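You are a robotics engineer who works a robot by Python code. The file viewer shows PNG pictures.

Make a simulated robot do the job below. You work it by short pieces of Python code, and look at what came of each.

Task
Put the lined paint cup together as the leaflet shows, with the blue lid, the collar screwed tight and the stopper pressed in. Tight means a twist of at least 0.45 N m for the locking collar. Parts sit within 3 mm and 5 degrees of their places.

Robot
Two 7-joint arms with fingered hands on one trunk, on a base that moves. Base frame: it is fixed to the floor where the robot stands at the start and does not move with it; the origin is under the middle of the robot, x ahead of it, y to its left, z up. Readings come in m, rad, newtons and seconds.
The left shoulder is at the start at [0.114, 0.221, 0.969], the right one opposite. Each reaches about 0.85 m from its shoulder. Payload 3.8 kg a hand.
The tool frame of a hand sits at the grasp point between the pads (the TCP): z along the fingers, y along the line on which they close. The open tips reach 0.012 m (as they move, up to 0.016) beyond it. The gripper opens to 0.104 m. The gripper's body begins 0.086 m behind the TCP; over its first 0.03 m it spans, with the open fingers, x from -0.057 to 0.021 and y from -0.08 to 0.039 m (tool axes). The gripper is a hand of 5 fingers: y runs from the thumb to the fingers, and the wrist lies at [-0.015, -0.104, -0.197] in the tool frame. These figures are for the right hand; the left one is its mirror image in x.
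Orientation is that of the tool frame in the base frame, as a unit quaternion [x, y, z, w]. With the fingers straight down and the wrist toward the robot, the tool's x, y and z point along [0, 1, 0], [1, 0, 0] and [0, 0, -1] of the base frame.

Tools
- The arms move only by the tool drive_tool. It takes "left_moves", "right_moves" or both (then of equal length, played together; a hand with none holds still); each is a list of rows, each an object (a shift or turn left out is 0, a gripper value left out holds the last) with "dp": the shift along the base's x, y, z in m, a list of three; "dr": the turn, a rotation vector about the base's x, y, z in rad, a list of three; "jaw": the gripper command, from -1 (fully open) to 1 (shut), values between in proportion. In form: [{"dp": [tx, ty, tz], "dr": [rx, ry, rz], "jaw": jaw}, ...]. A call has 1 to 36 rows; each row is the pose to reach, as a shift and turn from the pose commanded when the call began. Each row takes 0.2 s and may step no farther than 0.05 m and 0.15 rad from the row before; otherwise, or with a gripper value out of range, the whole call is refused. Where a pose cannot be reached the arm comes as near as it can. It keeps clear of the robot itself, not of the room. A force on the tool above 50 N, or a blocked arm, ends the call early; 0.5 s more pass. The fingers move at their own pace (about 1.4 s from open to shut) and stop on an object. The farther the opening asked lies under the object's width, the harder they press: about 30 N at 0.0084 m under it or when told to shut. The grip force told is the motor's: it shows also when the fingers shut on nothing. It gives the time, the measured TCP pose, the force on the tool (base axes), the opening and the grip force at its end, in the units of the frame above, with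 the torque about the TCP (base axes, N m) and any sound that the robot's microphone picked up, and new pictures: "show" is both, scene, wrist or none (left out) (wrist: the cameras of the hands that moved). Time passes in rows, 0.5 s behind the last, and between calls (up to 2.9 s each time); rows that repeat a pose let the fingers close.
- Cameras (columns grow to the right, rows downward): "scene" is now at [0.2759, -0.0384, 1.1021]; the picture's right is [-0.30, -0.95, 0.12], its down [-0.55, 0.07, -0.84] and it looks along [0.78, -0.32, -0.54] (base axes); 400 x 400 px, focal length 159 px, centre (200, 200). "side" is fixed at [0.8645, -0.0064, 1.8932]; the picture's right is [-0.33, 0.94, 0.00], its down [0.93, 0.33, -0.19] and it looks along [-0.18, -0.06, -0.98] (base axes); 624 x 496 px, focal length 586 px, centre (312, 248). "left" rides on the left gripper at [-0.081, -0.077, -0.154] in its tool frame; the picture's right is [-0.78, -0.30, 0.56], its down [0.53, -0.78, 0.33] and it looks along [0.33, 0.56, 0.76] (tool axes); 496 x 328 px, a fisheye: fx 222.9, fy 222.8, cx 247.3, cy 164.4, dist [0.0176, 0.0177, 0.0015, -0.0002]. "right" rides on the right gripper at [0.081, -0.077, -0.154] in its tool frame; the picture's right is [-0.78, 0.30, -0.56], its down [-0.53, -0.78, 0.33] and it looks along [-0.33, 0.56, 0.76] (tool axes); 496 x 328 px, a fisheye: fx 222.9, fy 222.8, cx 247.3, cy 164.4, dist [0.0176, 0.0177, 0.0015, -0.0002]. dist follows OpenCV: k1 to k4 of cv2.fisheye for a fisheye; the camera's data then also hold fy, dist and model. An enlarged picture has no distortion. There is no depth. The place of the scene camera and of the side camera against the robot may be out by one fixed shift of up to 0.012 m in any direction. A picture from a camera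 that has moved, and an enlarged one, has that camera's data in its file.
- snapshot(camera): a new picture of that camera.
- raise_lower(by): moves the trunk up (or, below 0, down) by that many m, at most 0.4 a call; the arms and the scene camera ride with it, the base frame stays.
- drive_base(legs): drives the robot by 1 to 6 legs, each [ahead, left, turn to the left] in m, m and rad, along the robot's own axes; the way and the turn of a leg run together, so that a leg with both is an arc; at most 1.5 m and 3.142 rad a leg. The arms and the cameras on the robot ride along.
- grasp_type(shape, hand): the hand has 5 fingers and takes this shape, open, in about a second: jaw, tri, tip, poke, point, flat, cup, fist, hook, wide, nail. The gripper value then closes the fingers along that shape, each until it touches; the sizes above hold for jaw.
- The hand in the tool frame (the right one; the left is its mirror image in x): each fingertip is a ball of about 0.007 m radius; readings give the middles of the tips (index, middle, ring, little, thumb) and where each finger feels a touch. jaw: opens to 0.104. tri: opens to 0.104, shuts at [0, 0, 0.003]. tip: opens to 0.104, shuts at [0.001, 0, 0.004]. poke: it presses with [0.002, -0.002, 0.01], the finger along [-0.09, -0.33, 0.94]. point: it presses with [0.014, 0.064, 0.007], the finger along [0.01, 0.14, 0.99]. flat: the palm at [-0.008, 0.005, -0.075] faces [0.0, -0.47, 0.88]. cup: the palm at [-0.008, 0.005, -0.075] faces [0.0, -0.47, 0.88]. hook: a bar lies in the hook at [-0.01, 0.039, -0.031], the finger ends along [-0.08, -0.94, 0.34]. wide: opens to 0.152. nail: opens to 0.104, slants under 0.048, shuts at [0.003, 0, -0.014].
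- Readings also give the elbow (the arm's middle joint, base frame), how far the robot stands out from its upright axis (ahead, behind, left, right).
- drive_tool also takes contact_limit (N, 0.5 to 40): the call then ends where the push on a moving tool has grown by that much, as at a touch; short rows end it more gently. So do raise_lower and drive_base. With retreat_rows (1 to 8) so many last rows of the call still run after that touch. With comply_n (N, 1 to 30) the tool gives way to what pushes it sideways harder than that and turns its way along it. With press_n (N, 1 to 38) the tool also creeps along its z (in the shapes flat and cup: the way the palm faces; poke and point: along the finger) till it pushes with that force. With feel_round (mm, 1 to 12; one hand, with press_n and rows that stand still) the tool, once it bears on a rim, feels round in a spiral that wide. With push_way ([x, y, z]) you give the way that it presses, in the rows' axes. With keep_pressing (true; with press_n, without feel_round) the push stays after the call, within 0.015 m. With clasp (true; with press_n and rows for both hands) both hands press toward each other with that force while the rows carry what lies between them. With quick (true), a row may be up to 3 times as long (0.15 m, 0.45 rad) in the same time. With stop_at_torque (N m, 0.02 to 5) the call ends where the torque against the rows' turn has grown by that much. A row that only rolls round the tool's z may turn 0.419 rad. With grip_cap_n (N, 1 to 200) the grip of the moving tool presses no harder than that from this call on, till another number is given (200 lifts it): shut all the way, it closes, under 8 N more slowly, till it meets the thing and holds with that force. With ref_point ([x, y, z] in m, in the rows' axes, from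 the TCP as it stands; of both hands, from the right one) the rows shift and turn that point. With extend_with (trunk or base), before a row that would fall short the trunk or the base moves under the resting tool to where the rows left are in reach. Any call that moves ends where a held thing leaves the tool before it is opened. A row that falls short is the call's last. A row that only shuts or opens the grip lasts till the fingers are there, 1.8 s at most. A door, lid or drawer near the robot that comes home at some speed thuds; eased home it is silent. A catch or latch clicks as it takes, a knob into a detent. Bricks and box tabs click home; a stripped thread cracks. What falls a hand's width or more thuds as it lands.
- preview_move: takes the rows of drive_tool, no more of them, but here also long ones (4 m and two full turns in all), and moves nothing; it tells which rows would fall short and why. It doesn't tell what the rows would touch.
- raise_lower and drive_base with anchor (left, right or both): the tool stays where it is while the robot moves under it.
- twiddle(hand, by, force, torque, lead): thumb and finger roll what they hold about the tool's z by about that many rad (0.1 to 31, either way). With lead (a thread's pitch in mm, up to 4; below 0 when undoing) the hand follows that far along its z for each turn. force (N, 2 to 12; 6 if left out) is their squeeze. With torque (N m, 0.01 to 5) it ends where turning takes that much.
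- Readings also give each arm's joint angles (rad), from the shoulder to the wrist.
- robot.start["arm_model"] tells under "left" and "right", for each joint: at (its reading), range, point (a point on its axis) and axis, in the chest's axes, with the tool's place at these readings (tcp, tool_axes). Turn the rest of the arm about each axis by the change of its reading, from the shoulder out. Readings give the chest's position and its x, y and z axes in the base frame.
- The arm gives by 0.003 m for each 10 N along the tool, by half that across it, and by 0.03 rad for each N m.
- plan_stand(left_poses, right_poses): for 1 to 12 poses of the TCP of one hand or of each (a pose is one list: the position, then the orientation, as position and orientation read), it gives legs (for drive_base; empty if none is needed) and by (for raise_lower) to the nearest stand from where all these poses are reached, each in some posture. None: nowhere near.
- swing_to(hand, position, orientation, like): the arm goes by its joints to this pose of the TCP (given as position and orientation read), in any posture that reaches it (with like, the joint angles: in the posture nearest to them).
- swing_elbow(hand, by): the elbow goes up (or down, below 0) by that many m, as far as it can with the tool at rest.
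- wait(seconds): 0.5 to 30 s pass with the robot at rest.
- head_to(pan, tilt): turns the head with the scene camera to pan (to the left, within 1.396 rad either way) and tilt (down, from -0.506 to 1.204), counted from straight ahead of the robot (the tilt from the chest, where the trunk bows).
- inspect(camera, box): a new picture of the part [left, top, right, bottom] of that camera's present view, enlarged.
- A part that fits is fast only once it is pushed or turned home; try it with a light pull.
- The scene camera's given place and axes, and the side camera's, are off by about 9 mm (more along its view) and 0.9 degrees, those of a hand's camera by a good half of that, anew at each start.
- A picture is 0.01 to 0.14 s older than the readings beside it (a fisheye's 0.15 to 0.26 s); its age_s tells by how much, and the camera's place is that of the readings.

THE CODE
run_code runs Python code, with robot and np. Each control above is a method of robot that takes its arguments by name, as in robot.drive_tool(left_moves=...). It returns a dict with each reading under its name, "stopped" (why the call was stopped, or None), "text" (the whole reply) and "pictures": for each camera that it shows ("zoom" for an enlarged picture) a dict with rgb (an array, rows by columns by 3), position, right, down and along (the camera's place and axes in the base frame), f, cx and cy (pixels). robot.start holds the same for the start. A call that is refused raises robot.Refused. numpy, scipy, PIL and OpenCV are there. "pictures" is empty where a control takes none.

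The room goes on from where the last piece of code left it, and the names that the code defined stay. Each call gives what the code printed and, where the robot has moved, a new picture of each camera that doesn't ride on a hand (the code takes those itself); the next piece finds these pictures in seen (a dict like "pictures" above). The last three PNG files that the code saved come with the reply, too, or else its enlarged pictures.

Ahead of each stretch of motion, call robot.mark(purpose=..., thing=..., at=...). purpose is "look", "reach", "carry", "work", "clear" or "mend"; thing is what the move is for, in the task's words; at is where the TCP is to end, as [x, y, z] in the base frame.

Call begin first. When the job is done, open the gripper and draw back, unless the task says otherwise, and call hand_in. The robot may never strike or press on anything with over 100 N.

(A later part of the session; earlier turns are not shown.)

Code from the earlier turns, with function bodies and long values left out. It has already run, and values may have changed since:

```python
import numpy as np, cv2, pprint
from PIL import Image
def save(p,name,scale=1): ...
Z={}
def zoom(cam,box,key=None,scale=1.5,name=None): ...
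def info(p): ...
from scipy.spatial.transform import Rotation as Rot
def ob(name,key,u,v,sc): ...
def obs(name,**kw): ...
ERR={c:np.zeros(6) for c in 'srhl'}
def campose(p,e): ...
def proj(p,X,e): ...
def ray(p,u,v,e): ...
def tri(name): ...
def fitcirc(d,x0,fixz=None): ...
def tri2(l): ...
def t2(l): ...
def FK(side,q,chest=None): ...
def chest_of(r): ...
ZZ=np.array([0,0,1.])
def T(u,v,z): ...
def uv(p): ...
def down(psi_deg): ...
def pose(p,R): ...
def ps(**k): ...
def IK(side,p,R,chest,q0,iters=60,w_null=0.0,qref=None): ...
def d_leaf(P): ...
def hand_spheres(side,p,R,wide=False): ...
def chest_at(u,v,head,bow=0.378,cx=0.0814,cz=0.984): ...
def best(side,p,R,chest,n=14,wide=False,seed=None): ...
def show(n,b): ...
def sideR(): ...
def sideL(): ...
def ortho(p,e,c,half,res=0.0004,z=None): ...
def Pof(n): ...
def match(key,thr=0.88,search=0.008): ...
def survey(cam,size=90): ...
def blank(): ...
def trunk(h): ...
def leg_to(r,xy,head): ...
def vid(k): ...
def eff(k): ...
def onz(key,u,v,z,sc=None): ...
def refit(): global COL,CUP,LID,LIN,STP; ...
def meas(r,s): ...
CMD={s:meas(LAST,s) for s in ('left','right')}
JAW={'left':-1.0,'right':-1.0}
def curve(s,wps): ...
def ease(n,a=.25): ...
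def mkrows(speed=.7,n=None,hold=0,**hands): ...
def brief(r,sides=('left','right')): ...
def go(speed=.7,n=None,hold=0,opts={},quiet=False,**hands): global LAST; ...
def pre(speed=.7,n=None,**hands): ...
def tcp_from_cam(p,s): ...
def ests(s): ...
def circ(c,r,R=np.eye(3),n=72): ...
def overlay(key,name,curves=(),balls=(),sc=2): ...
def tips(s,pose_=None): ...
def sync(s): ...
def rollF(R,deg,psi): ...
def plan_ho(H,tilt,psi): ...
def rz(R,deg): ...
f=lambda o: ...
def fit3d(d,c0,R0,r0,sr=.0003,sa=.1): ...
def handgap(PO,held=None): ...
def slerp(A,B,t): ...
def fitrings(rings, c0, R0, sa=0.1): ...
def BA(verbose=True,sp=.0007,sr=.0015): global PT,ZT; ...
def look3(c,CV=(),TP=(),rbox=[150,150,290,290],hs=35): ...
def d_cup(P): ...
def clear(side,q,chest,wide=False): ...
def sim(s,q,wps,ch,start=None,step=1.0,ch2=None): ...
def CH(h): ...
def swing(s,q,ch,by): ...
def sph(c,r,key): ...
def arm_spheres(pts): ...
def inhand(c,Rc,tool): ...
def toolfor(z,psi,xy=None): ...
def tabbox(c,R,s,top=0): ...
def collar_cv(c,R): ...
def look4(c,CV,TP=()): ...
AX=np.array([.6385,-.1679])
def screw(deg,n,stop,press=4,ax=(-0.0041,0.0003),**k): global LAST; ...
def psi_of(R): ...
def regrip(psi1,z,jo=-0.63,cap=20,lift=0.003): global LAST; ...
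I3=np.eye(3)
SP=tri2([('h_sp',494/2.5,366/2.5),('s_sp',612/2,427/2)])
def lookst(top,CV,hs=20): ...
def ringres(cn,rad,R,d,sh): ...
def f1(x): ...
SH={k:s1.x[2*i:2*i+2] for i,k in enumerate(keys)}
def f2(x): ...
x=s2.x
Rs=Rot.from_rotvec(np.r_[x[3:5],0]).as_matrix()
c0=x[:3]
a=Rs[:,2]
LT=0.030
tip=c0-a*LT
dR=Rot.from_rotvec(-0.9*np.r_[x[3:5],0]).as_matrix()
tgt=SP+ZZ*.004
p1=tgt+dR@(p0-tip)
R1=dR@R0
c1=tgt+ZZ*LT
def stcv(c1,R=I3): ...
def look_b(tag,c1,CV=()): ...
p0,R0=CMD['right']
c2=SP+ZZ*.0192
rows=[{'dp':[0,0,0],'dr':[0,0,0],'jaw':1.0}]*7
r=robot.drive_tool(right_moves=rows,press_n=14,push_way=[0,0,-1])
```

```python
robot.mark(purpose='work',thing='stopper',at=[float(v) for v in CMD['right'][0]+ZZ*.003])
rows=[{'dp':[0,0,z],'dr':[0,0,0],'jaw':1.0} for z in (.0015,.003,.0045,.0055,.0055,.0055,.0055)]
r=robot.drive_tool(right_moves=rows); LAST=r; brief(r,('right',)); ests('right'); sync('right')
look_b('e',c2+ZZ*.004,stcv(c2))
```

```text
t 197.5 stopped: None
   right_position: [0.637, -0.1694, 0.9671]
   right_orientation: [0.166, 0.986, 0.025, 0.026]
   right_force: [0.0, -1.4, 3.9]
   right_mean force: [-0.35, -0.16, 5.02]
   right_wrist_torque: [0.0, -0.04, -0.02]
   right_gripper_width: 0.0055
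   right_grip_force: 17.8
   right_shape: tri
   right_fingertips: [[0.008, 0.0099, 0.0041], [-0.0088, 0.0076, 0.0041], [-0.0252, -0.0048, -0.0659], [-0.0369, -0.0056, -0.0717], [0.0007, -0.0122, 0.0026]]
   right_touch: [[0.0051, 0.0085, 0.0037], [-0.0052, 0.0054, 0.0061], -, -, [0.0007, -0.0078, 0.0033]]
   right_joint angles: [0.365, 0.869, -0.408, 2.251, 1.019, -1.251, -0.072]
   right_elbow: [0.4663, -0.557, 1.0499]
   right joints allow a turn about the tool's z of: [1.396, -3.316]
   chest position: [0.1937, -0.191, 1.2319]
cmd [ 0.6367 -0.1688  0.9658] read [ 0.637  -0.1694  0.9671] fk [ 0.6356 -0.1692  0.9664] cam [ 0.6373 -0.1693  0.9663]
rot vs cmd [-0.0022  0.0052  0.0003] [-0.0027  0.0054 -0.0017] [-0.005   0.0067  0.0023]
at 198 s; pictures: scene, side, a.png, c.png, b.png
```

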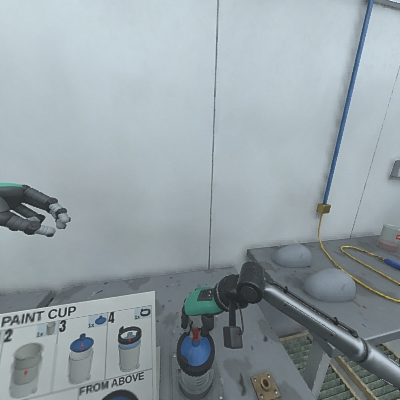

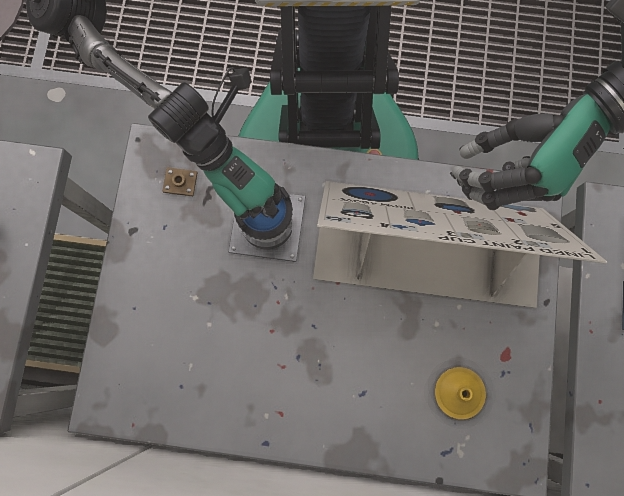

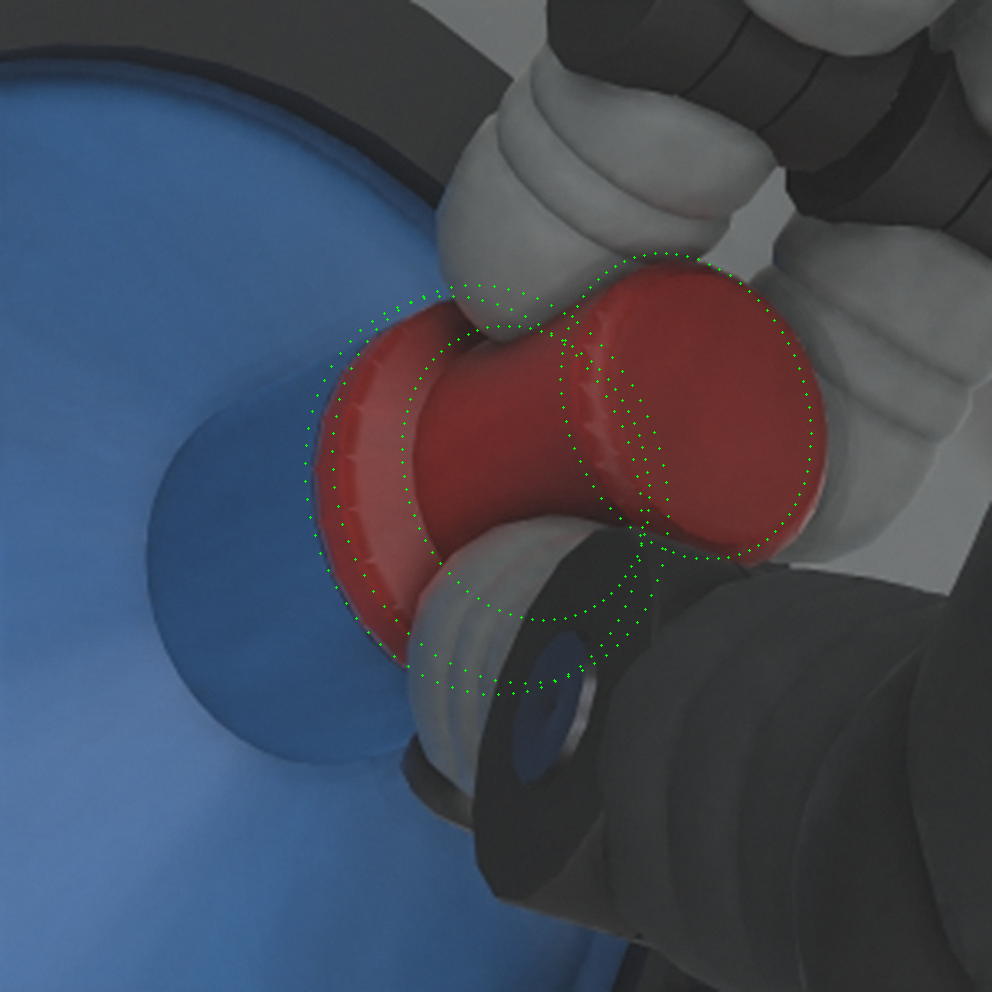

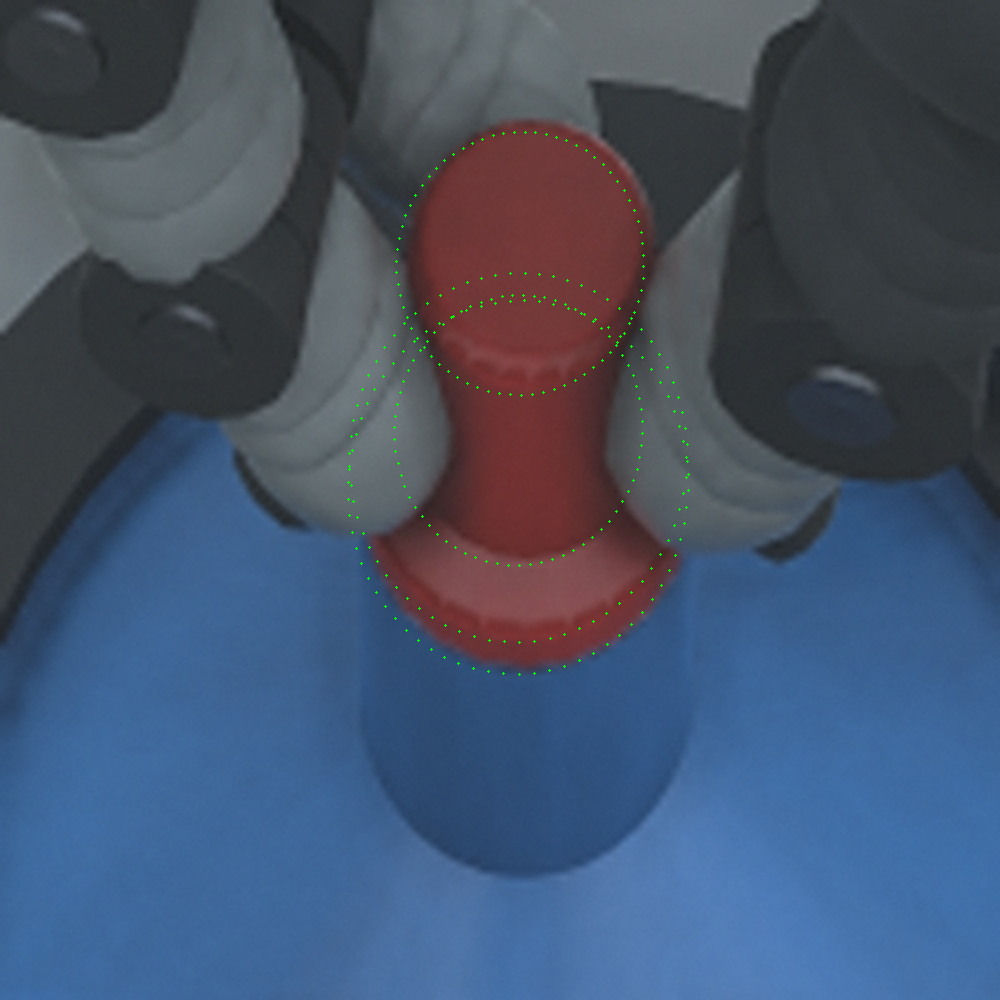

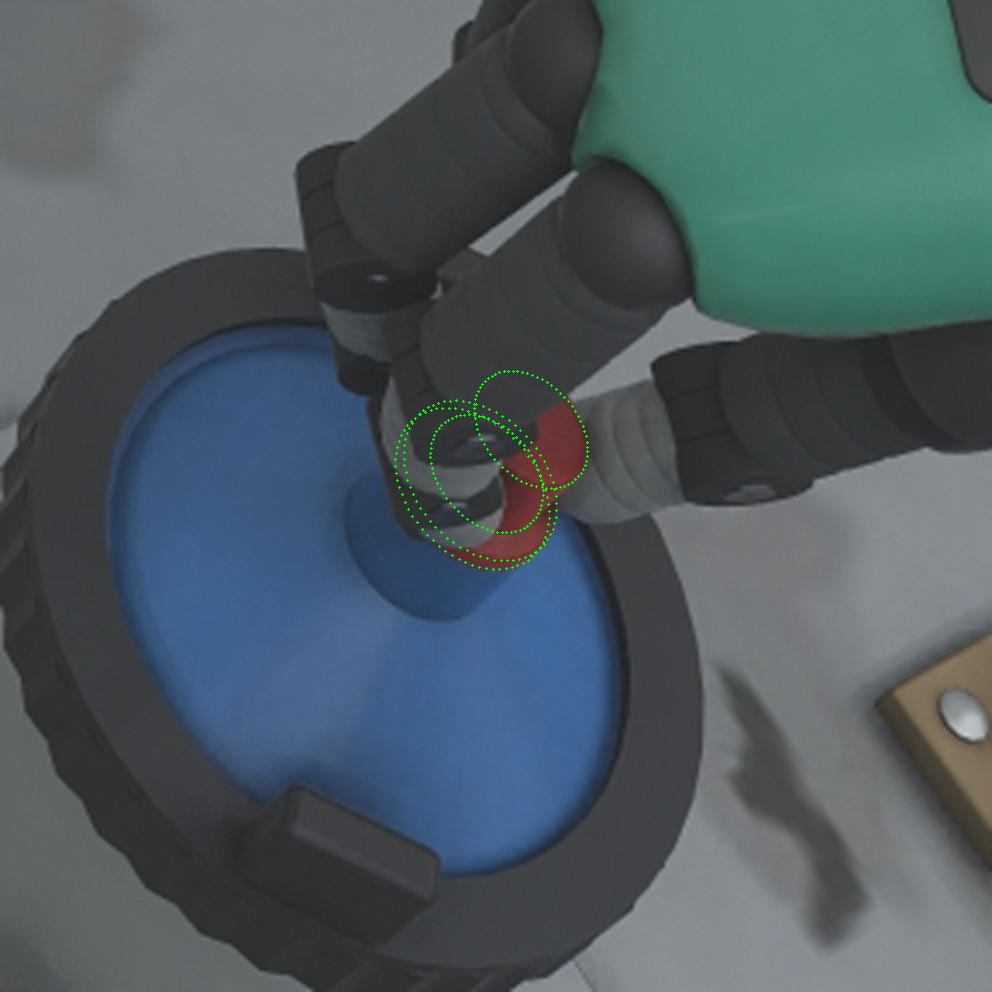

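```python
rows=[{'dp':[0,0,z],'dr':[0,0,0],'jaw':1.0} for z in (.002,.004,.0055,.0062,.0062,.0062,.0062)]
r=robot.drive_tool(right_moves=rows); LAST=r; brief(r,('right',)); ests('right'); sync('right')
look_b('f',c2+ZZ*.004,stcv(c2))
```

```text
t 199.0 stopped: None
   right_position: [0.6358, -0.1704, 0.9704]
   right_orientation: [0.166, 0.986, 0.023, 0.024]
   right_force: [-0.4, 0.7, -1.1]
   right_mean force: [-0.11, 0.21, -0.79]
   right_wrist_torque: [0.01, -0.05, 0.01]
   right_gripper_width: 0.0056
   right_grip_force: 17.9
   right_shape: tri
   right_fingertips: [[0.008, 0.0099, 0.0041], [-0.0088, 0.0076, 0.0041], [-0.0252, -0.0048, -0.0659], [-0.0369, -0.0056, -0.0717], [0.0007, -0.0122, 0.0026]]
   right_touch: [[0.0047, 0.008, 0.0041], [-0.0059, 0.0053, 0.0045], -, -, [0.0003, -0.0068, 0.0029]]
   right_joint angles: [0.377, 0.869, -0.405, 2.255, 1.03, -1.267, -0.066]
   right_elbow: [0.4664, -0.5587, 1.0501]
   right joints allow a turn about the tool's z of: [1.396, -3.316]
   chest position: [0.1956, -0.1914, 1.2316]
cmd [ 0.6367 -0.1693  0.9665] read [ 0.6358 -0.1704  0.9704] fk [ 0.6365 -0.1699  0.9706] cam [ 0.6375 -0.1691  0.9719]
rot vs cmd [-0.0022  0.0041 -0.    ] [-0.002  0.004 -0.001] [-0.0011  0.0018 -0.0006]
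at 199 s; pictures: scene, side, a.png, c.png, b.png
```

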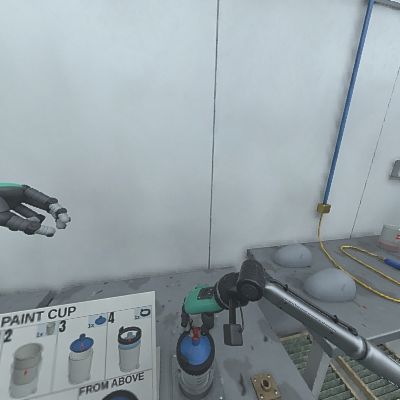

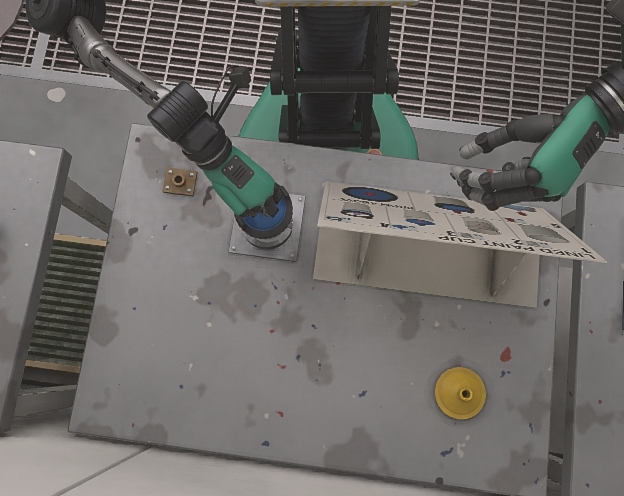

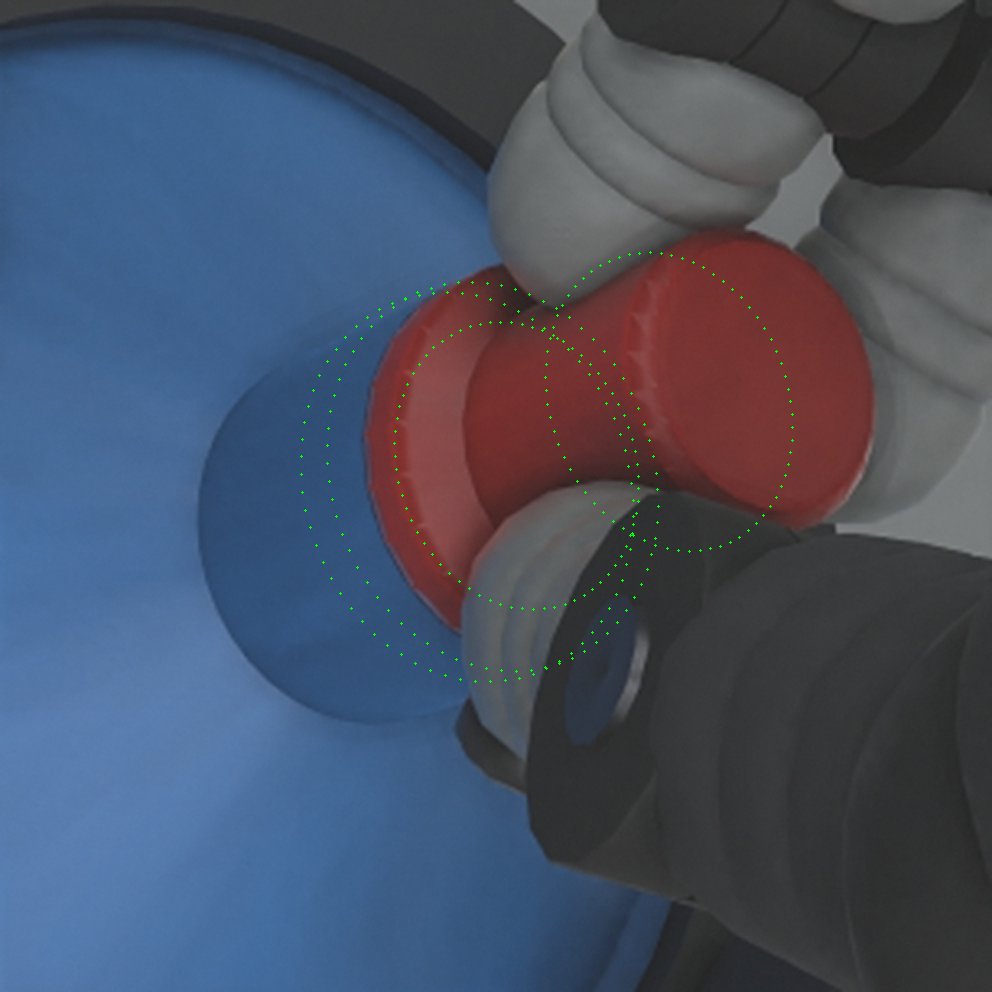

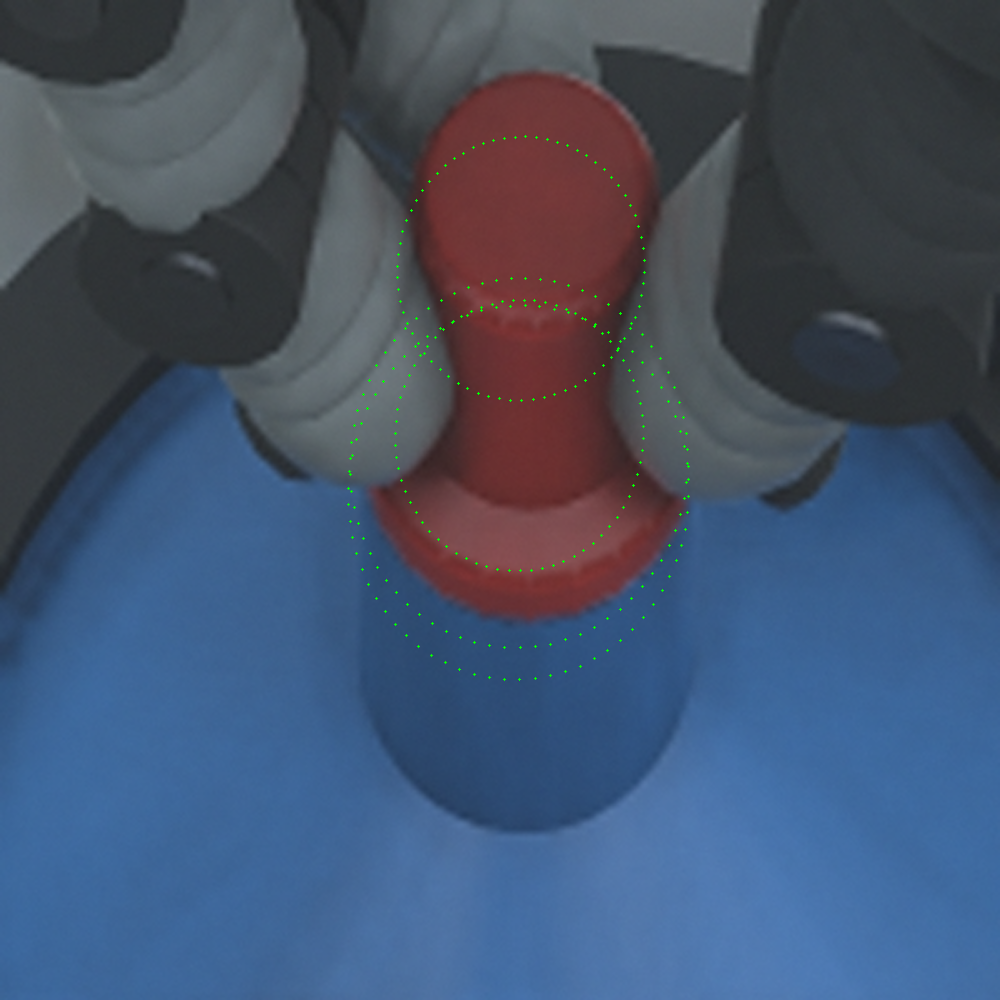

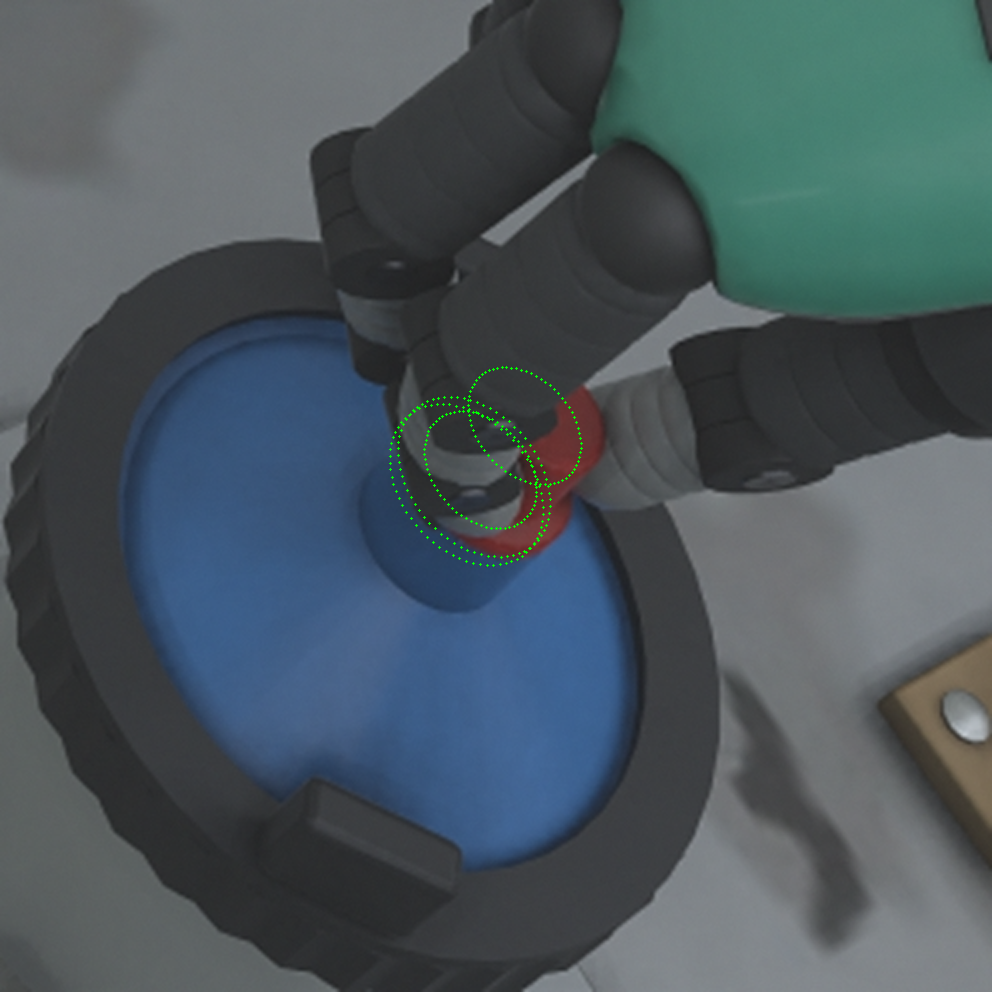

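```python
robot.mark(purpose='carry',thing='paint cup',at=[float(v) for v in CMD['right'][0]-ZZ*.0045])
rows=[{'dp':[0,0,-z],'dr':[0,0,0],'jaw':1.0} for z in (.002,.004,.0055,.006,.006)]
r=robot.drive_tool(right_moves=rows); LAST=r; print(r['right_position'],r['right_force'],r['stopped'])
if r['right_force'][2]>-0.2 or r['right_position'][2]<0.9682:
    sync('right'); p0,R0=CMD['right']
    PEND=p0+np.array([-0.03,-0.10,0.12])
    robot.mark(purpose='clear',thing='stopper',at=[float(v) for v in PEND])
    r=robot.drive_tool(right_moves=[{'dp':[0,0,0],'dr':[0,0,0],'jaw':0.3}]); LAST=r; JAW['right']=0.3; print(r['right_gripper_width'],r['right_force'])
    if r['right_gripper_width']>0.026:
        pl_,Rl_=CMD['left']
        W=dict(right=[(p0+ZZ*.04,R0,0.0),(p0+np.array([-.008,-.03,.09]),R0,-0.6),(PEND,R0,-1.0)],left=[(pl_,Rl_,-1.0)])
        rws,PO=mkrows(0.45,None,2,**W); print(robot.preview_move(**rws)['text'][:200])
        go(0.45,hold=2,**W)
c=np.r_[AX,0.9145]
q=proj(robot.snapshot(camera='scene')['pictures']['scene'],c,ERR['h'])[0]; zoom('scene',[q[0]-42,q[1]-40,q[0]+42,min(q[1]+44,400)],'h_t',2.5,'c.png')
q=proj(seen['side'],c,ERR['s'])[0]; zoom('side',[q[0]-60,q[1]-40,q[0]+60,q[1]+56],'s_t',2,'b.png')
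q=proj(robot.snapshot(camera='right')['pictures']['right'],c-ZZ*.02,ERR['r'])[0]; zoom('right',[q[0]-55,q[1]-55,q[0]+55,q[1]+55],'r_t',2,'a.png')
```

```text
[0.6359, -0.17, 0.9662] [-0.4, -0.5, 3.8] None
0.0368 [0.5, 0.6, -0.6]
every row is in reach
left fingertips at the last pose, as now bent (base frame): [[0.61, 0.079, 1.285], [0.61, 0.091, 1.271], [0.579, 0.144, 1.295], [0.578, 0.156, 1.29], [0.579, 0.083, 1.275]]
right
right err mm [ 0.7  0.6 -2.4] rot [-0.002  0.002  0.004]
left err mm [ 0.1  0.3 -1.3] rot [-0.004  0.008 -0.001]
t 205.1 stopped: None
   left_position: [0.5952, 0.0866, 1.2787]
   left_orientation: [0.628, 0.653, -0.24, 0.349]
   left_force: [-0.1, 0.9, 0.0]
   left_mean force: [0.21, 0.17, 0.44]
   left_wrist_torque: [0.02, -0.02, 0.0]
   left_gripper_width: 0.0968
   left_grip_force: 0.1
   left_shape: tri
   left_fingertips: [[-0.0086, 0.0578, 0.003], [0.008, 0.0589, 0.0034], [0.0251, -0.0071, -0.0559], [0.0365, -0.0074, -0.0619], [0.0002, -0.06, 0.0014]]
   left_joint angles: [1.075, 0.96, -0.398, 1.951, 1.716, -1.222, 0.82]
   left_elbow: [0.2285, 0.3047, 1.1603]
   right_position: [0.6066, -0.2684, 1.0842]
   right_orientation: [0.165, 0.986, 0.023, 0.024]
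   right_force: [0.4, -0.1, -0.7]
   right_mean force: [0.06, 0.06, -0.16]
   right_wrist_torque: [0.02, 0.01, 0.0]
   right_gripper_width: 0.0951
   right_grip_force: 0.0
   right_shape: tri
   right_fingertips: [[0.0086, 0.0589, 0.0024], [-0.0079, 0.0593, 0.0038], [-0.0253, -0.0065, -0.0541], [-0.0369, -0.0077, -0.0621], [-0.0002, -0.0592, 0.0007]]
   right_joint angles: [0.131, 1.042, 0.269, 2.44, 1.485, -1.482, -0.11]
   right_elbow: [0.4336, -0.6098, 1.0891]
   left joints allow a turn about the tool's z of: [2.269, -2.443]
   right joints allow a turn about the tool's z of: [0.175, -3.316]
   chest position: [0.1955, -0.1913, 1.2316]
at 207 s; pictures: scene, side, c.png, b.png, a.png
```

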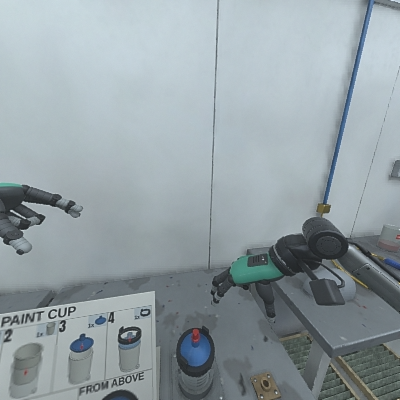

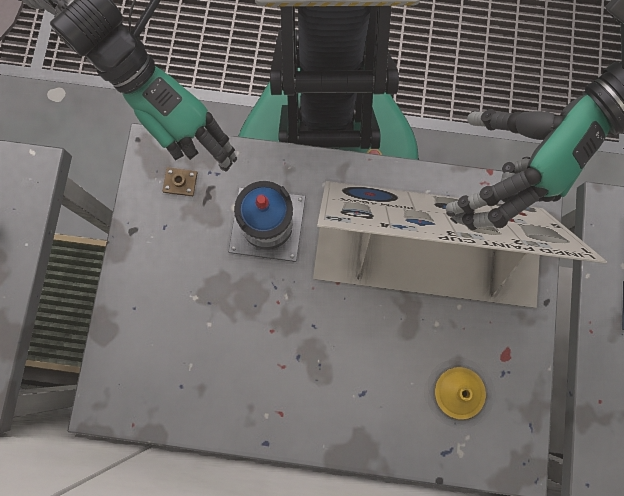

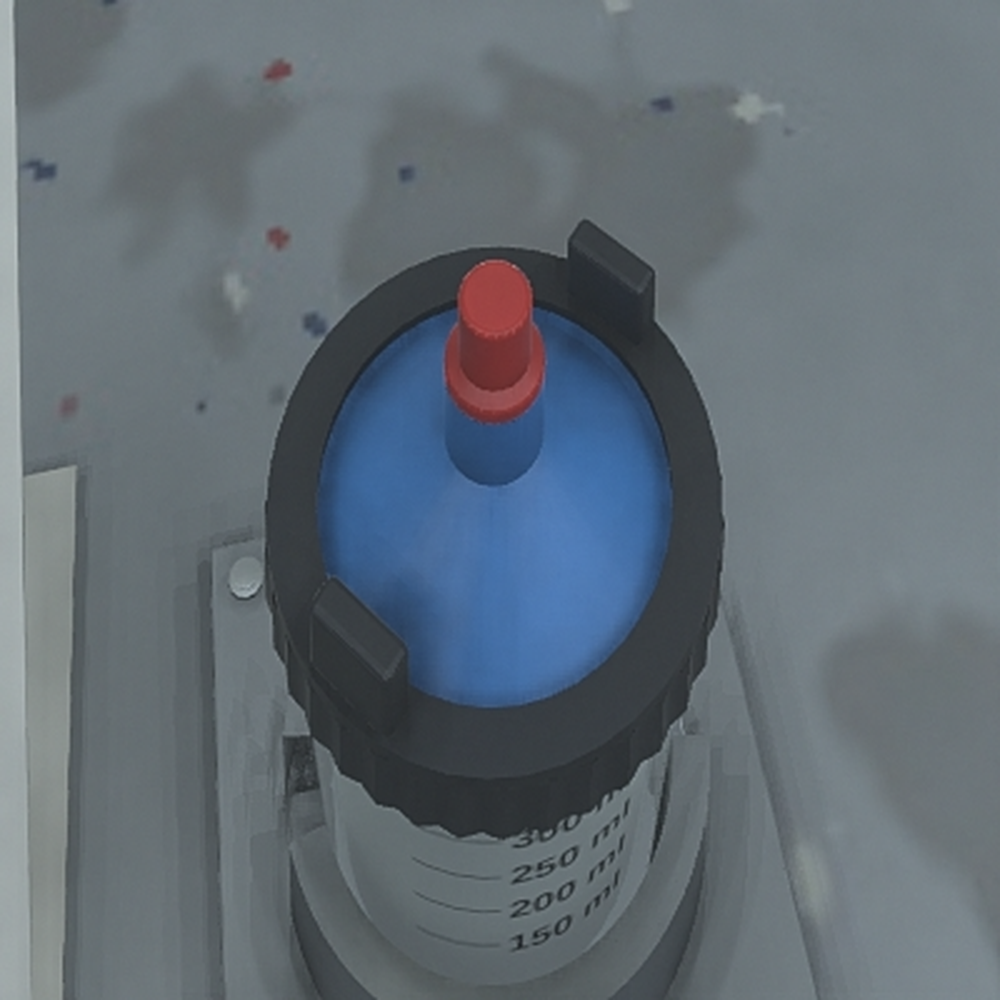

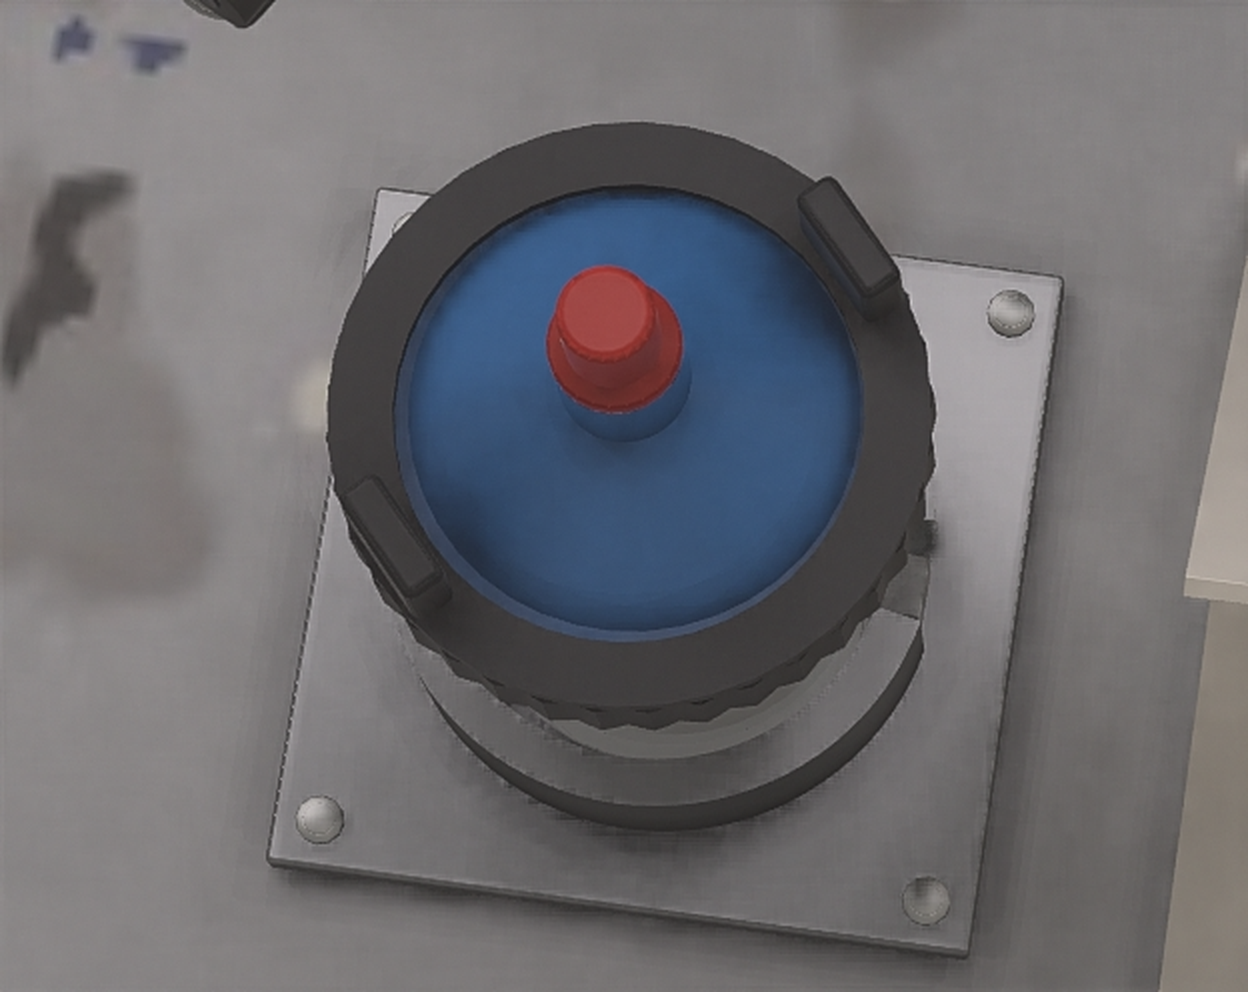

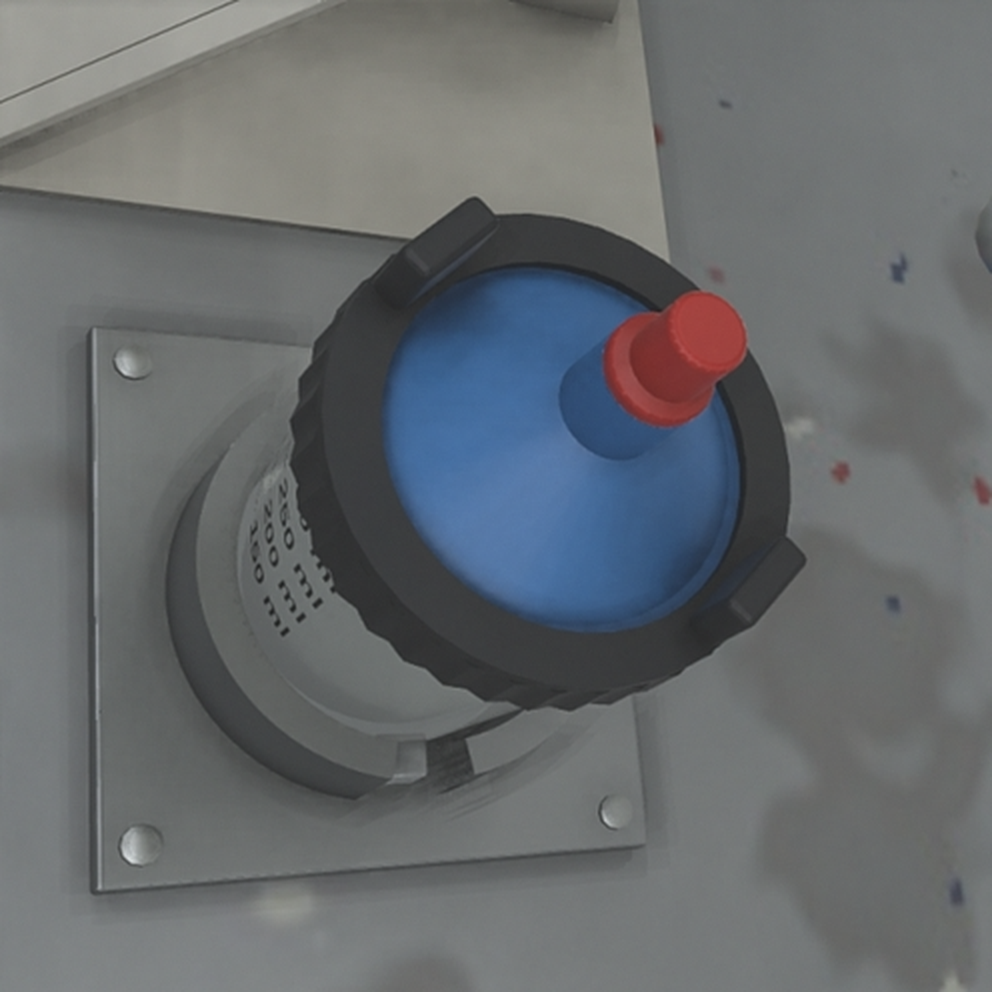

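```python
q=proj(robot.snapshot(camera='scene')['pictures']['scene'],c,ERR['h'])[0]; zoom('scene',[q[0]-35,q[1]-35,q[0]+35,q[1]+35],'h_t'); overlay('h_t','c.png',[circ(c,.0499,I3)]+stcv(c2)[:3],[],2.5)
q=proj(seen['side'],c,ERR['s'])[0]; zoom('side',[q[0]-52,q[1]-42,q[0]+52,q[1]+42],'s_t'); overlay('s_t','b.png',[circ(c,.0499,I3)]+stcv(c2)[:3],[])
a0=np.asarray(robot.start['pictures']['side']['rgb']); a1=np.asarray(robot.snapshot(camera='side')['pictures']['side']['rgb'])
Image.fromarray(np.concatenate([a0,a1],1)).save('a.png')
```

```text
at 211 s; pictures: c.png, b.png, a.png
```

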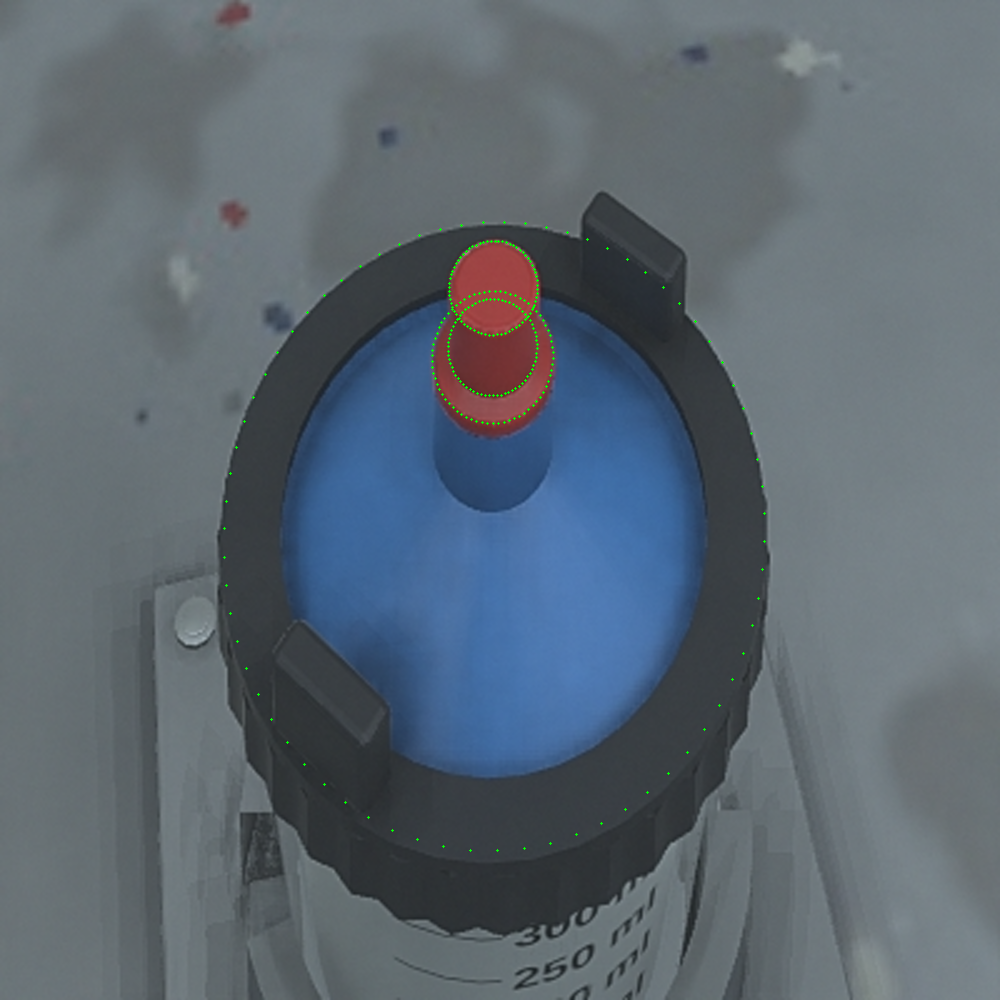

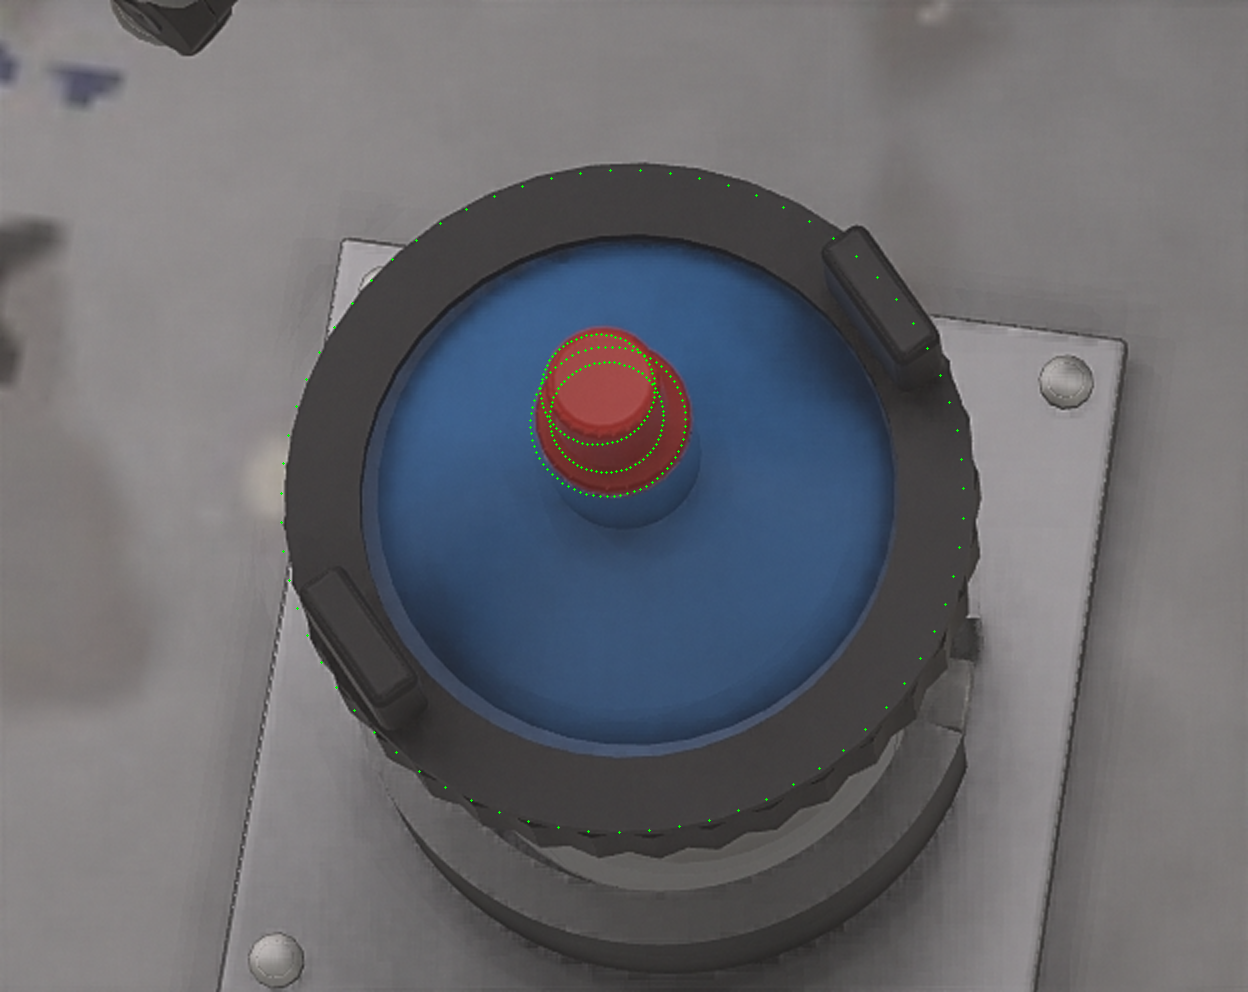

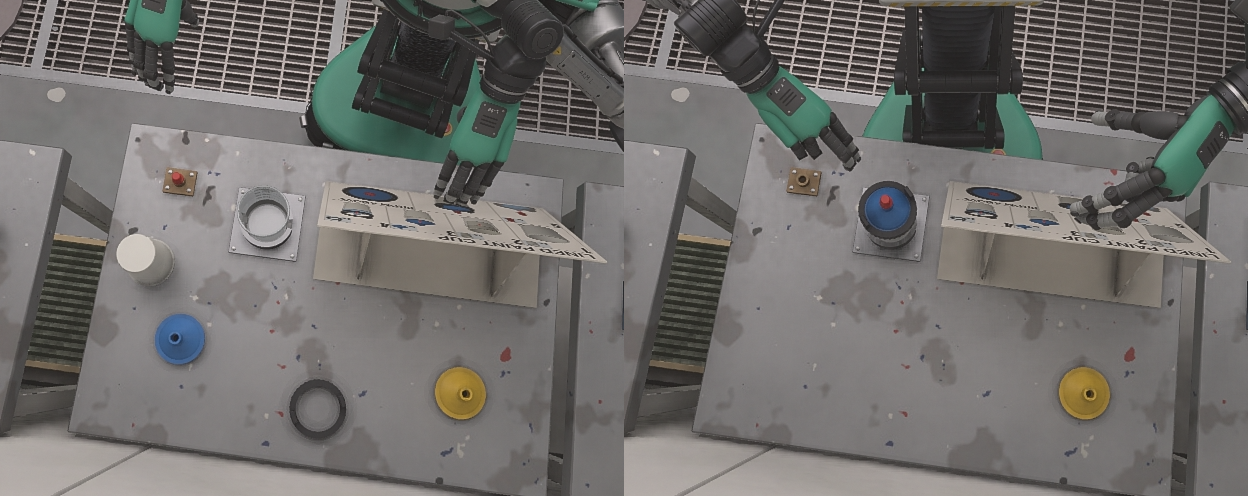

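Request:
hand_in()

```text
Handed in.
```

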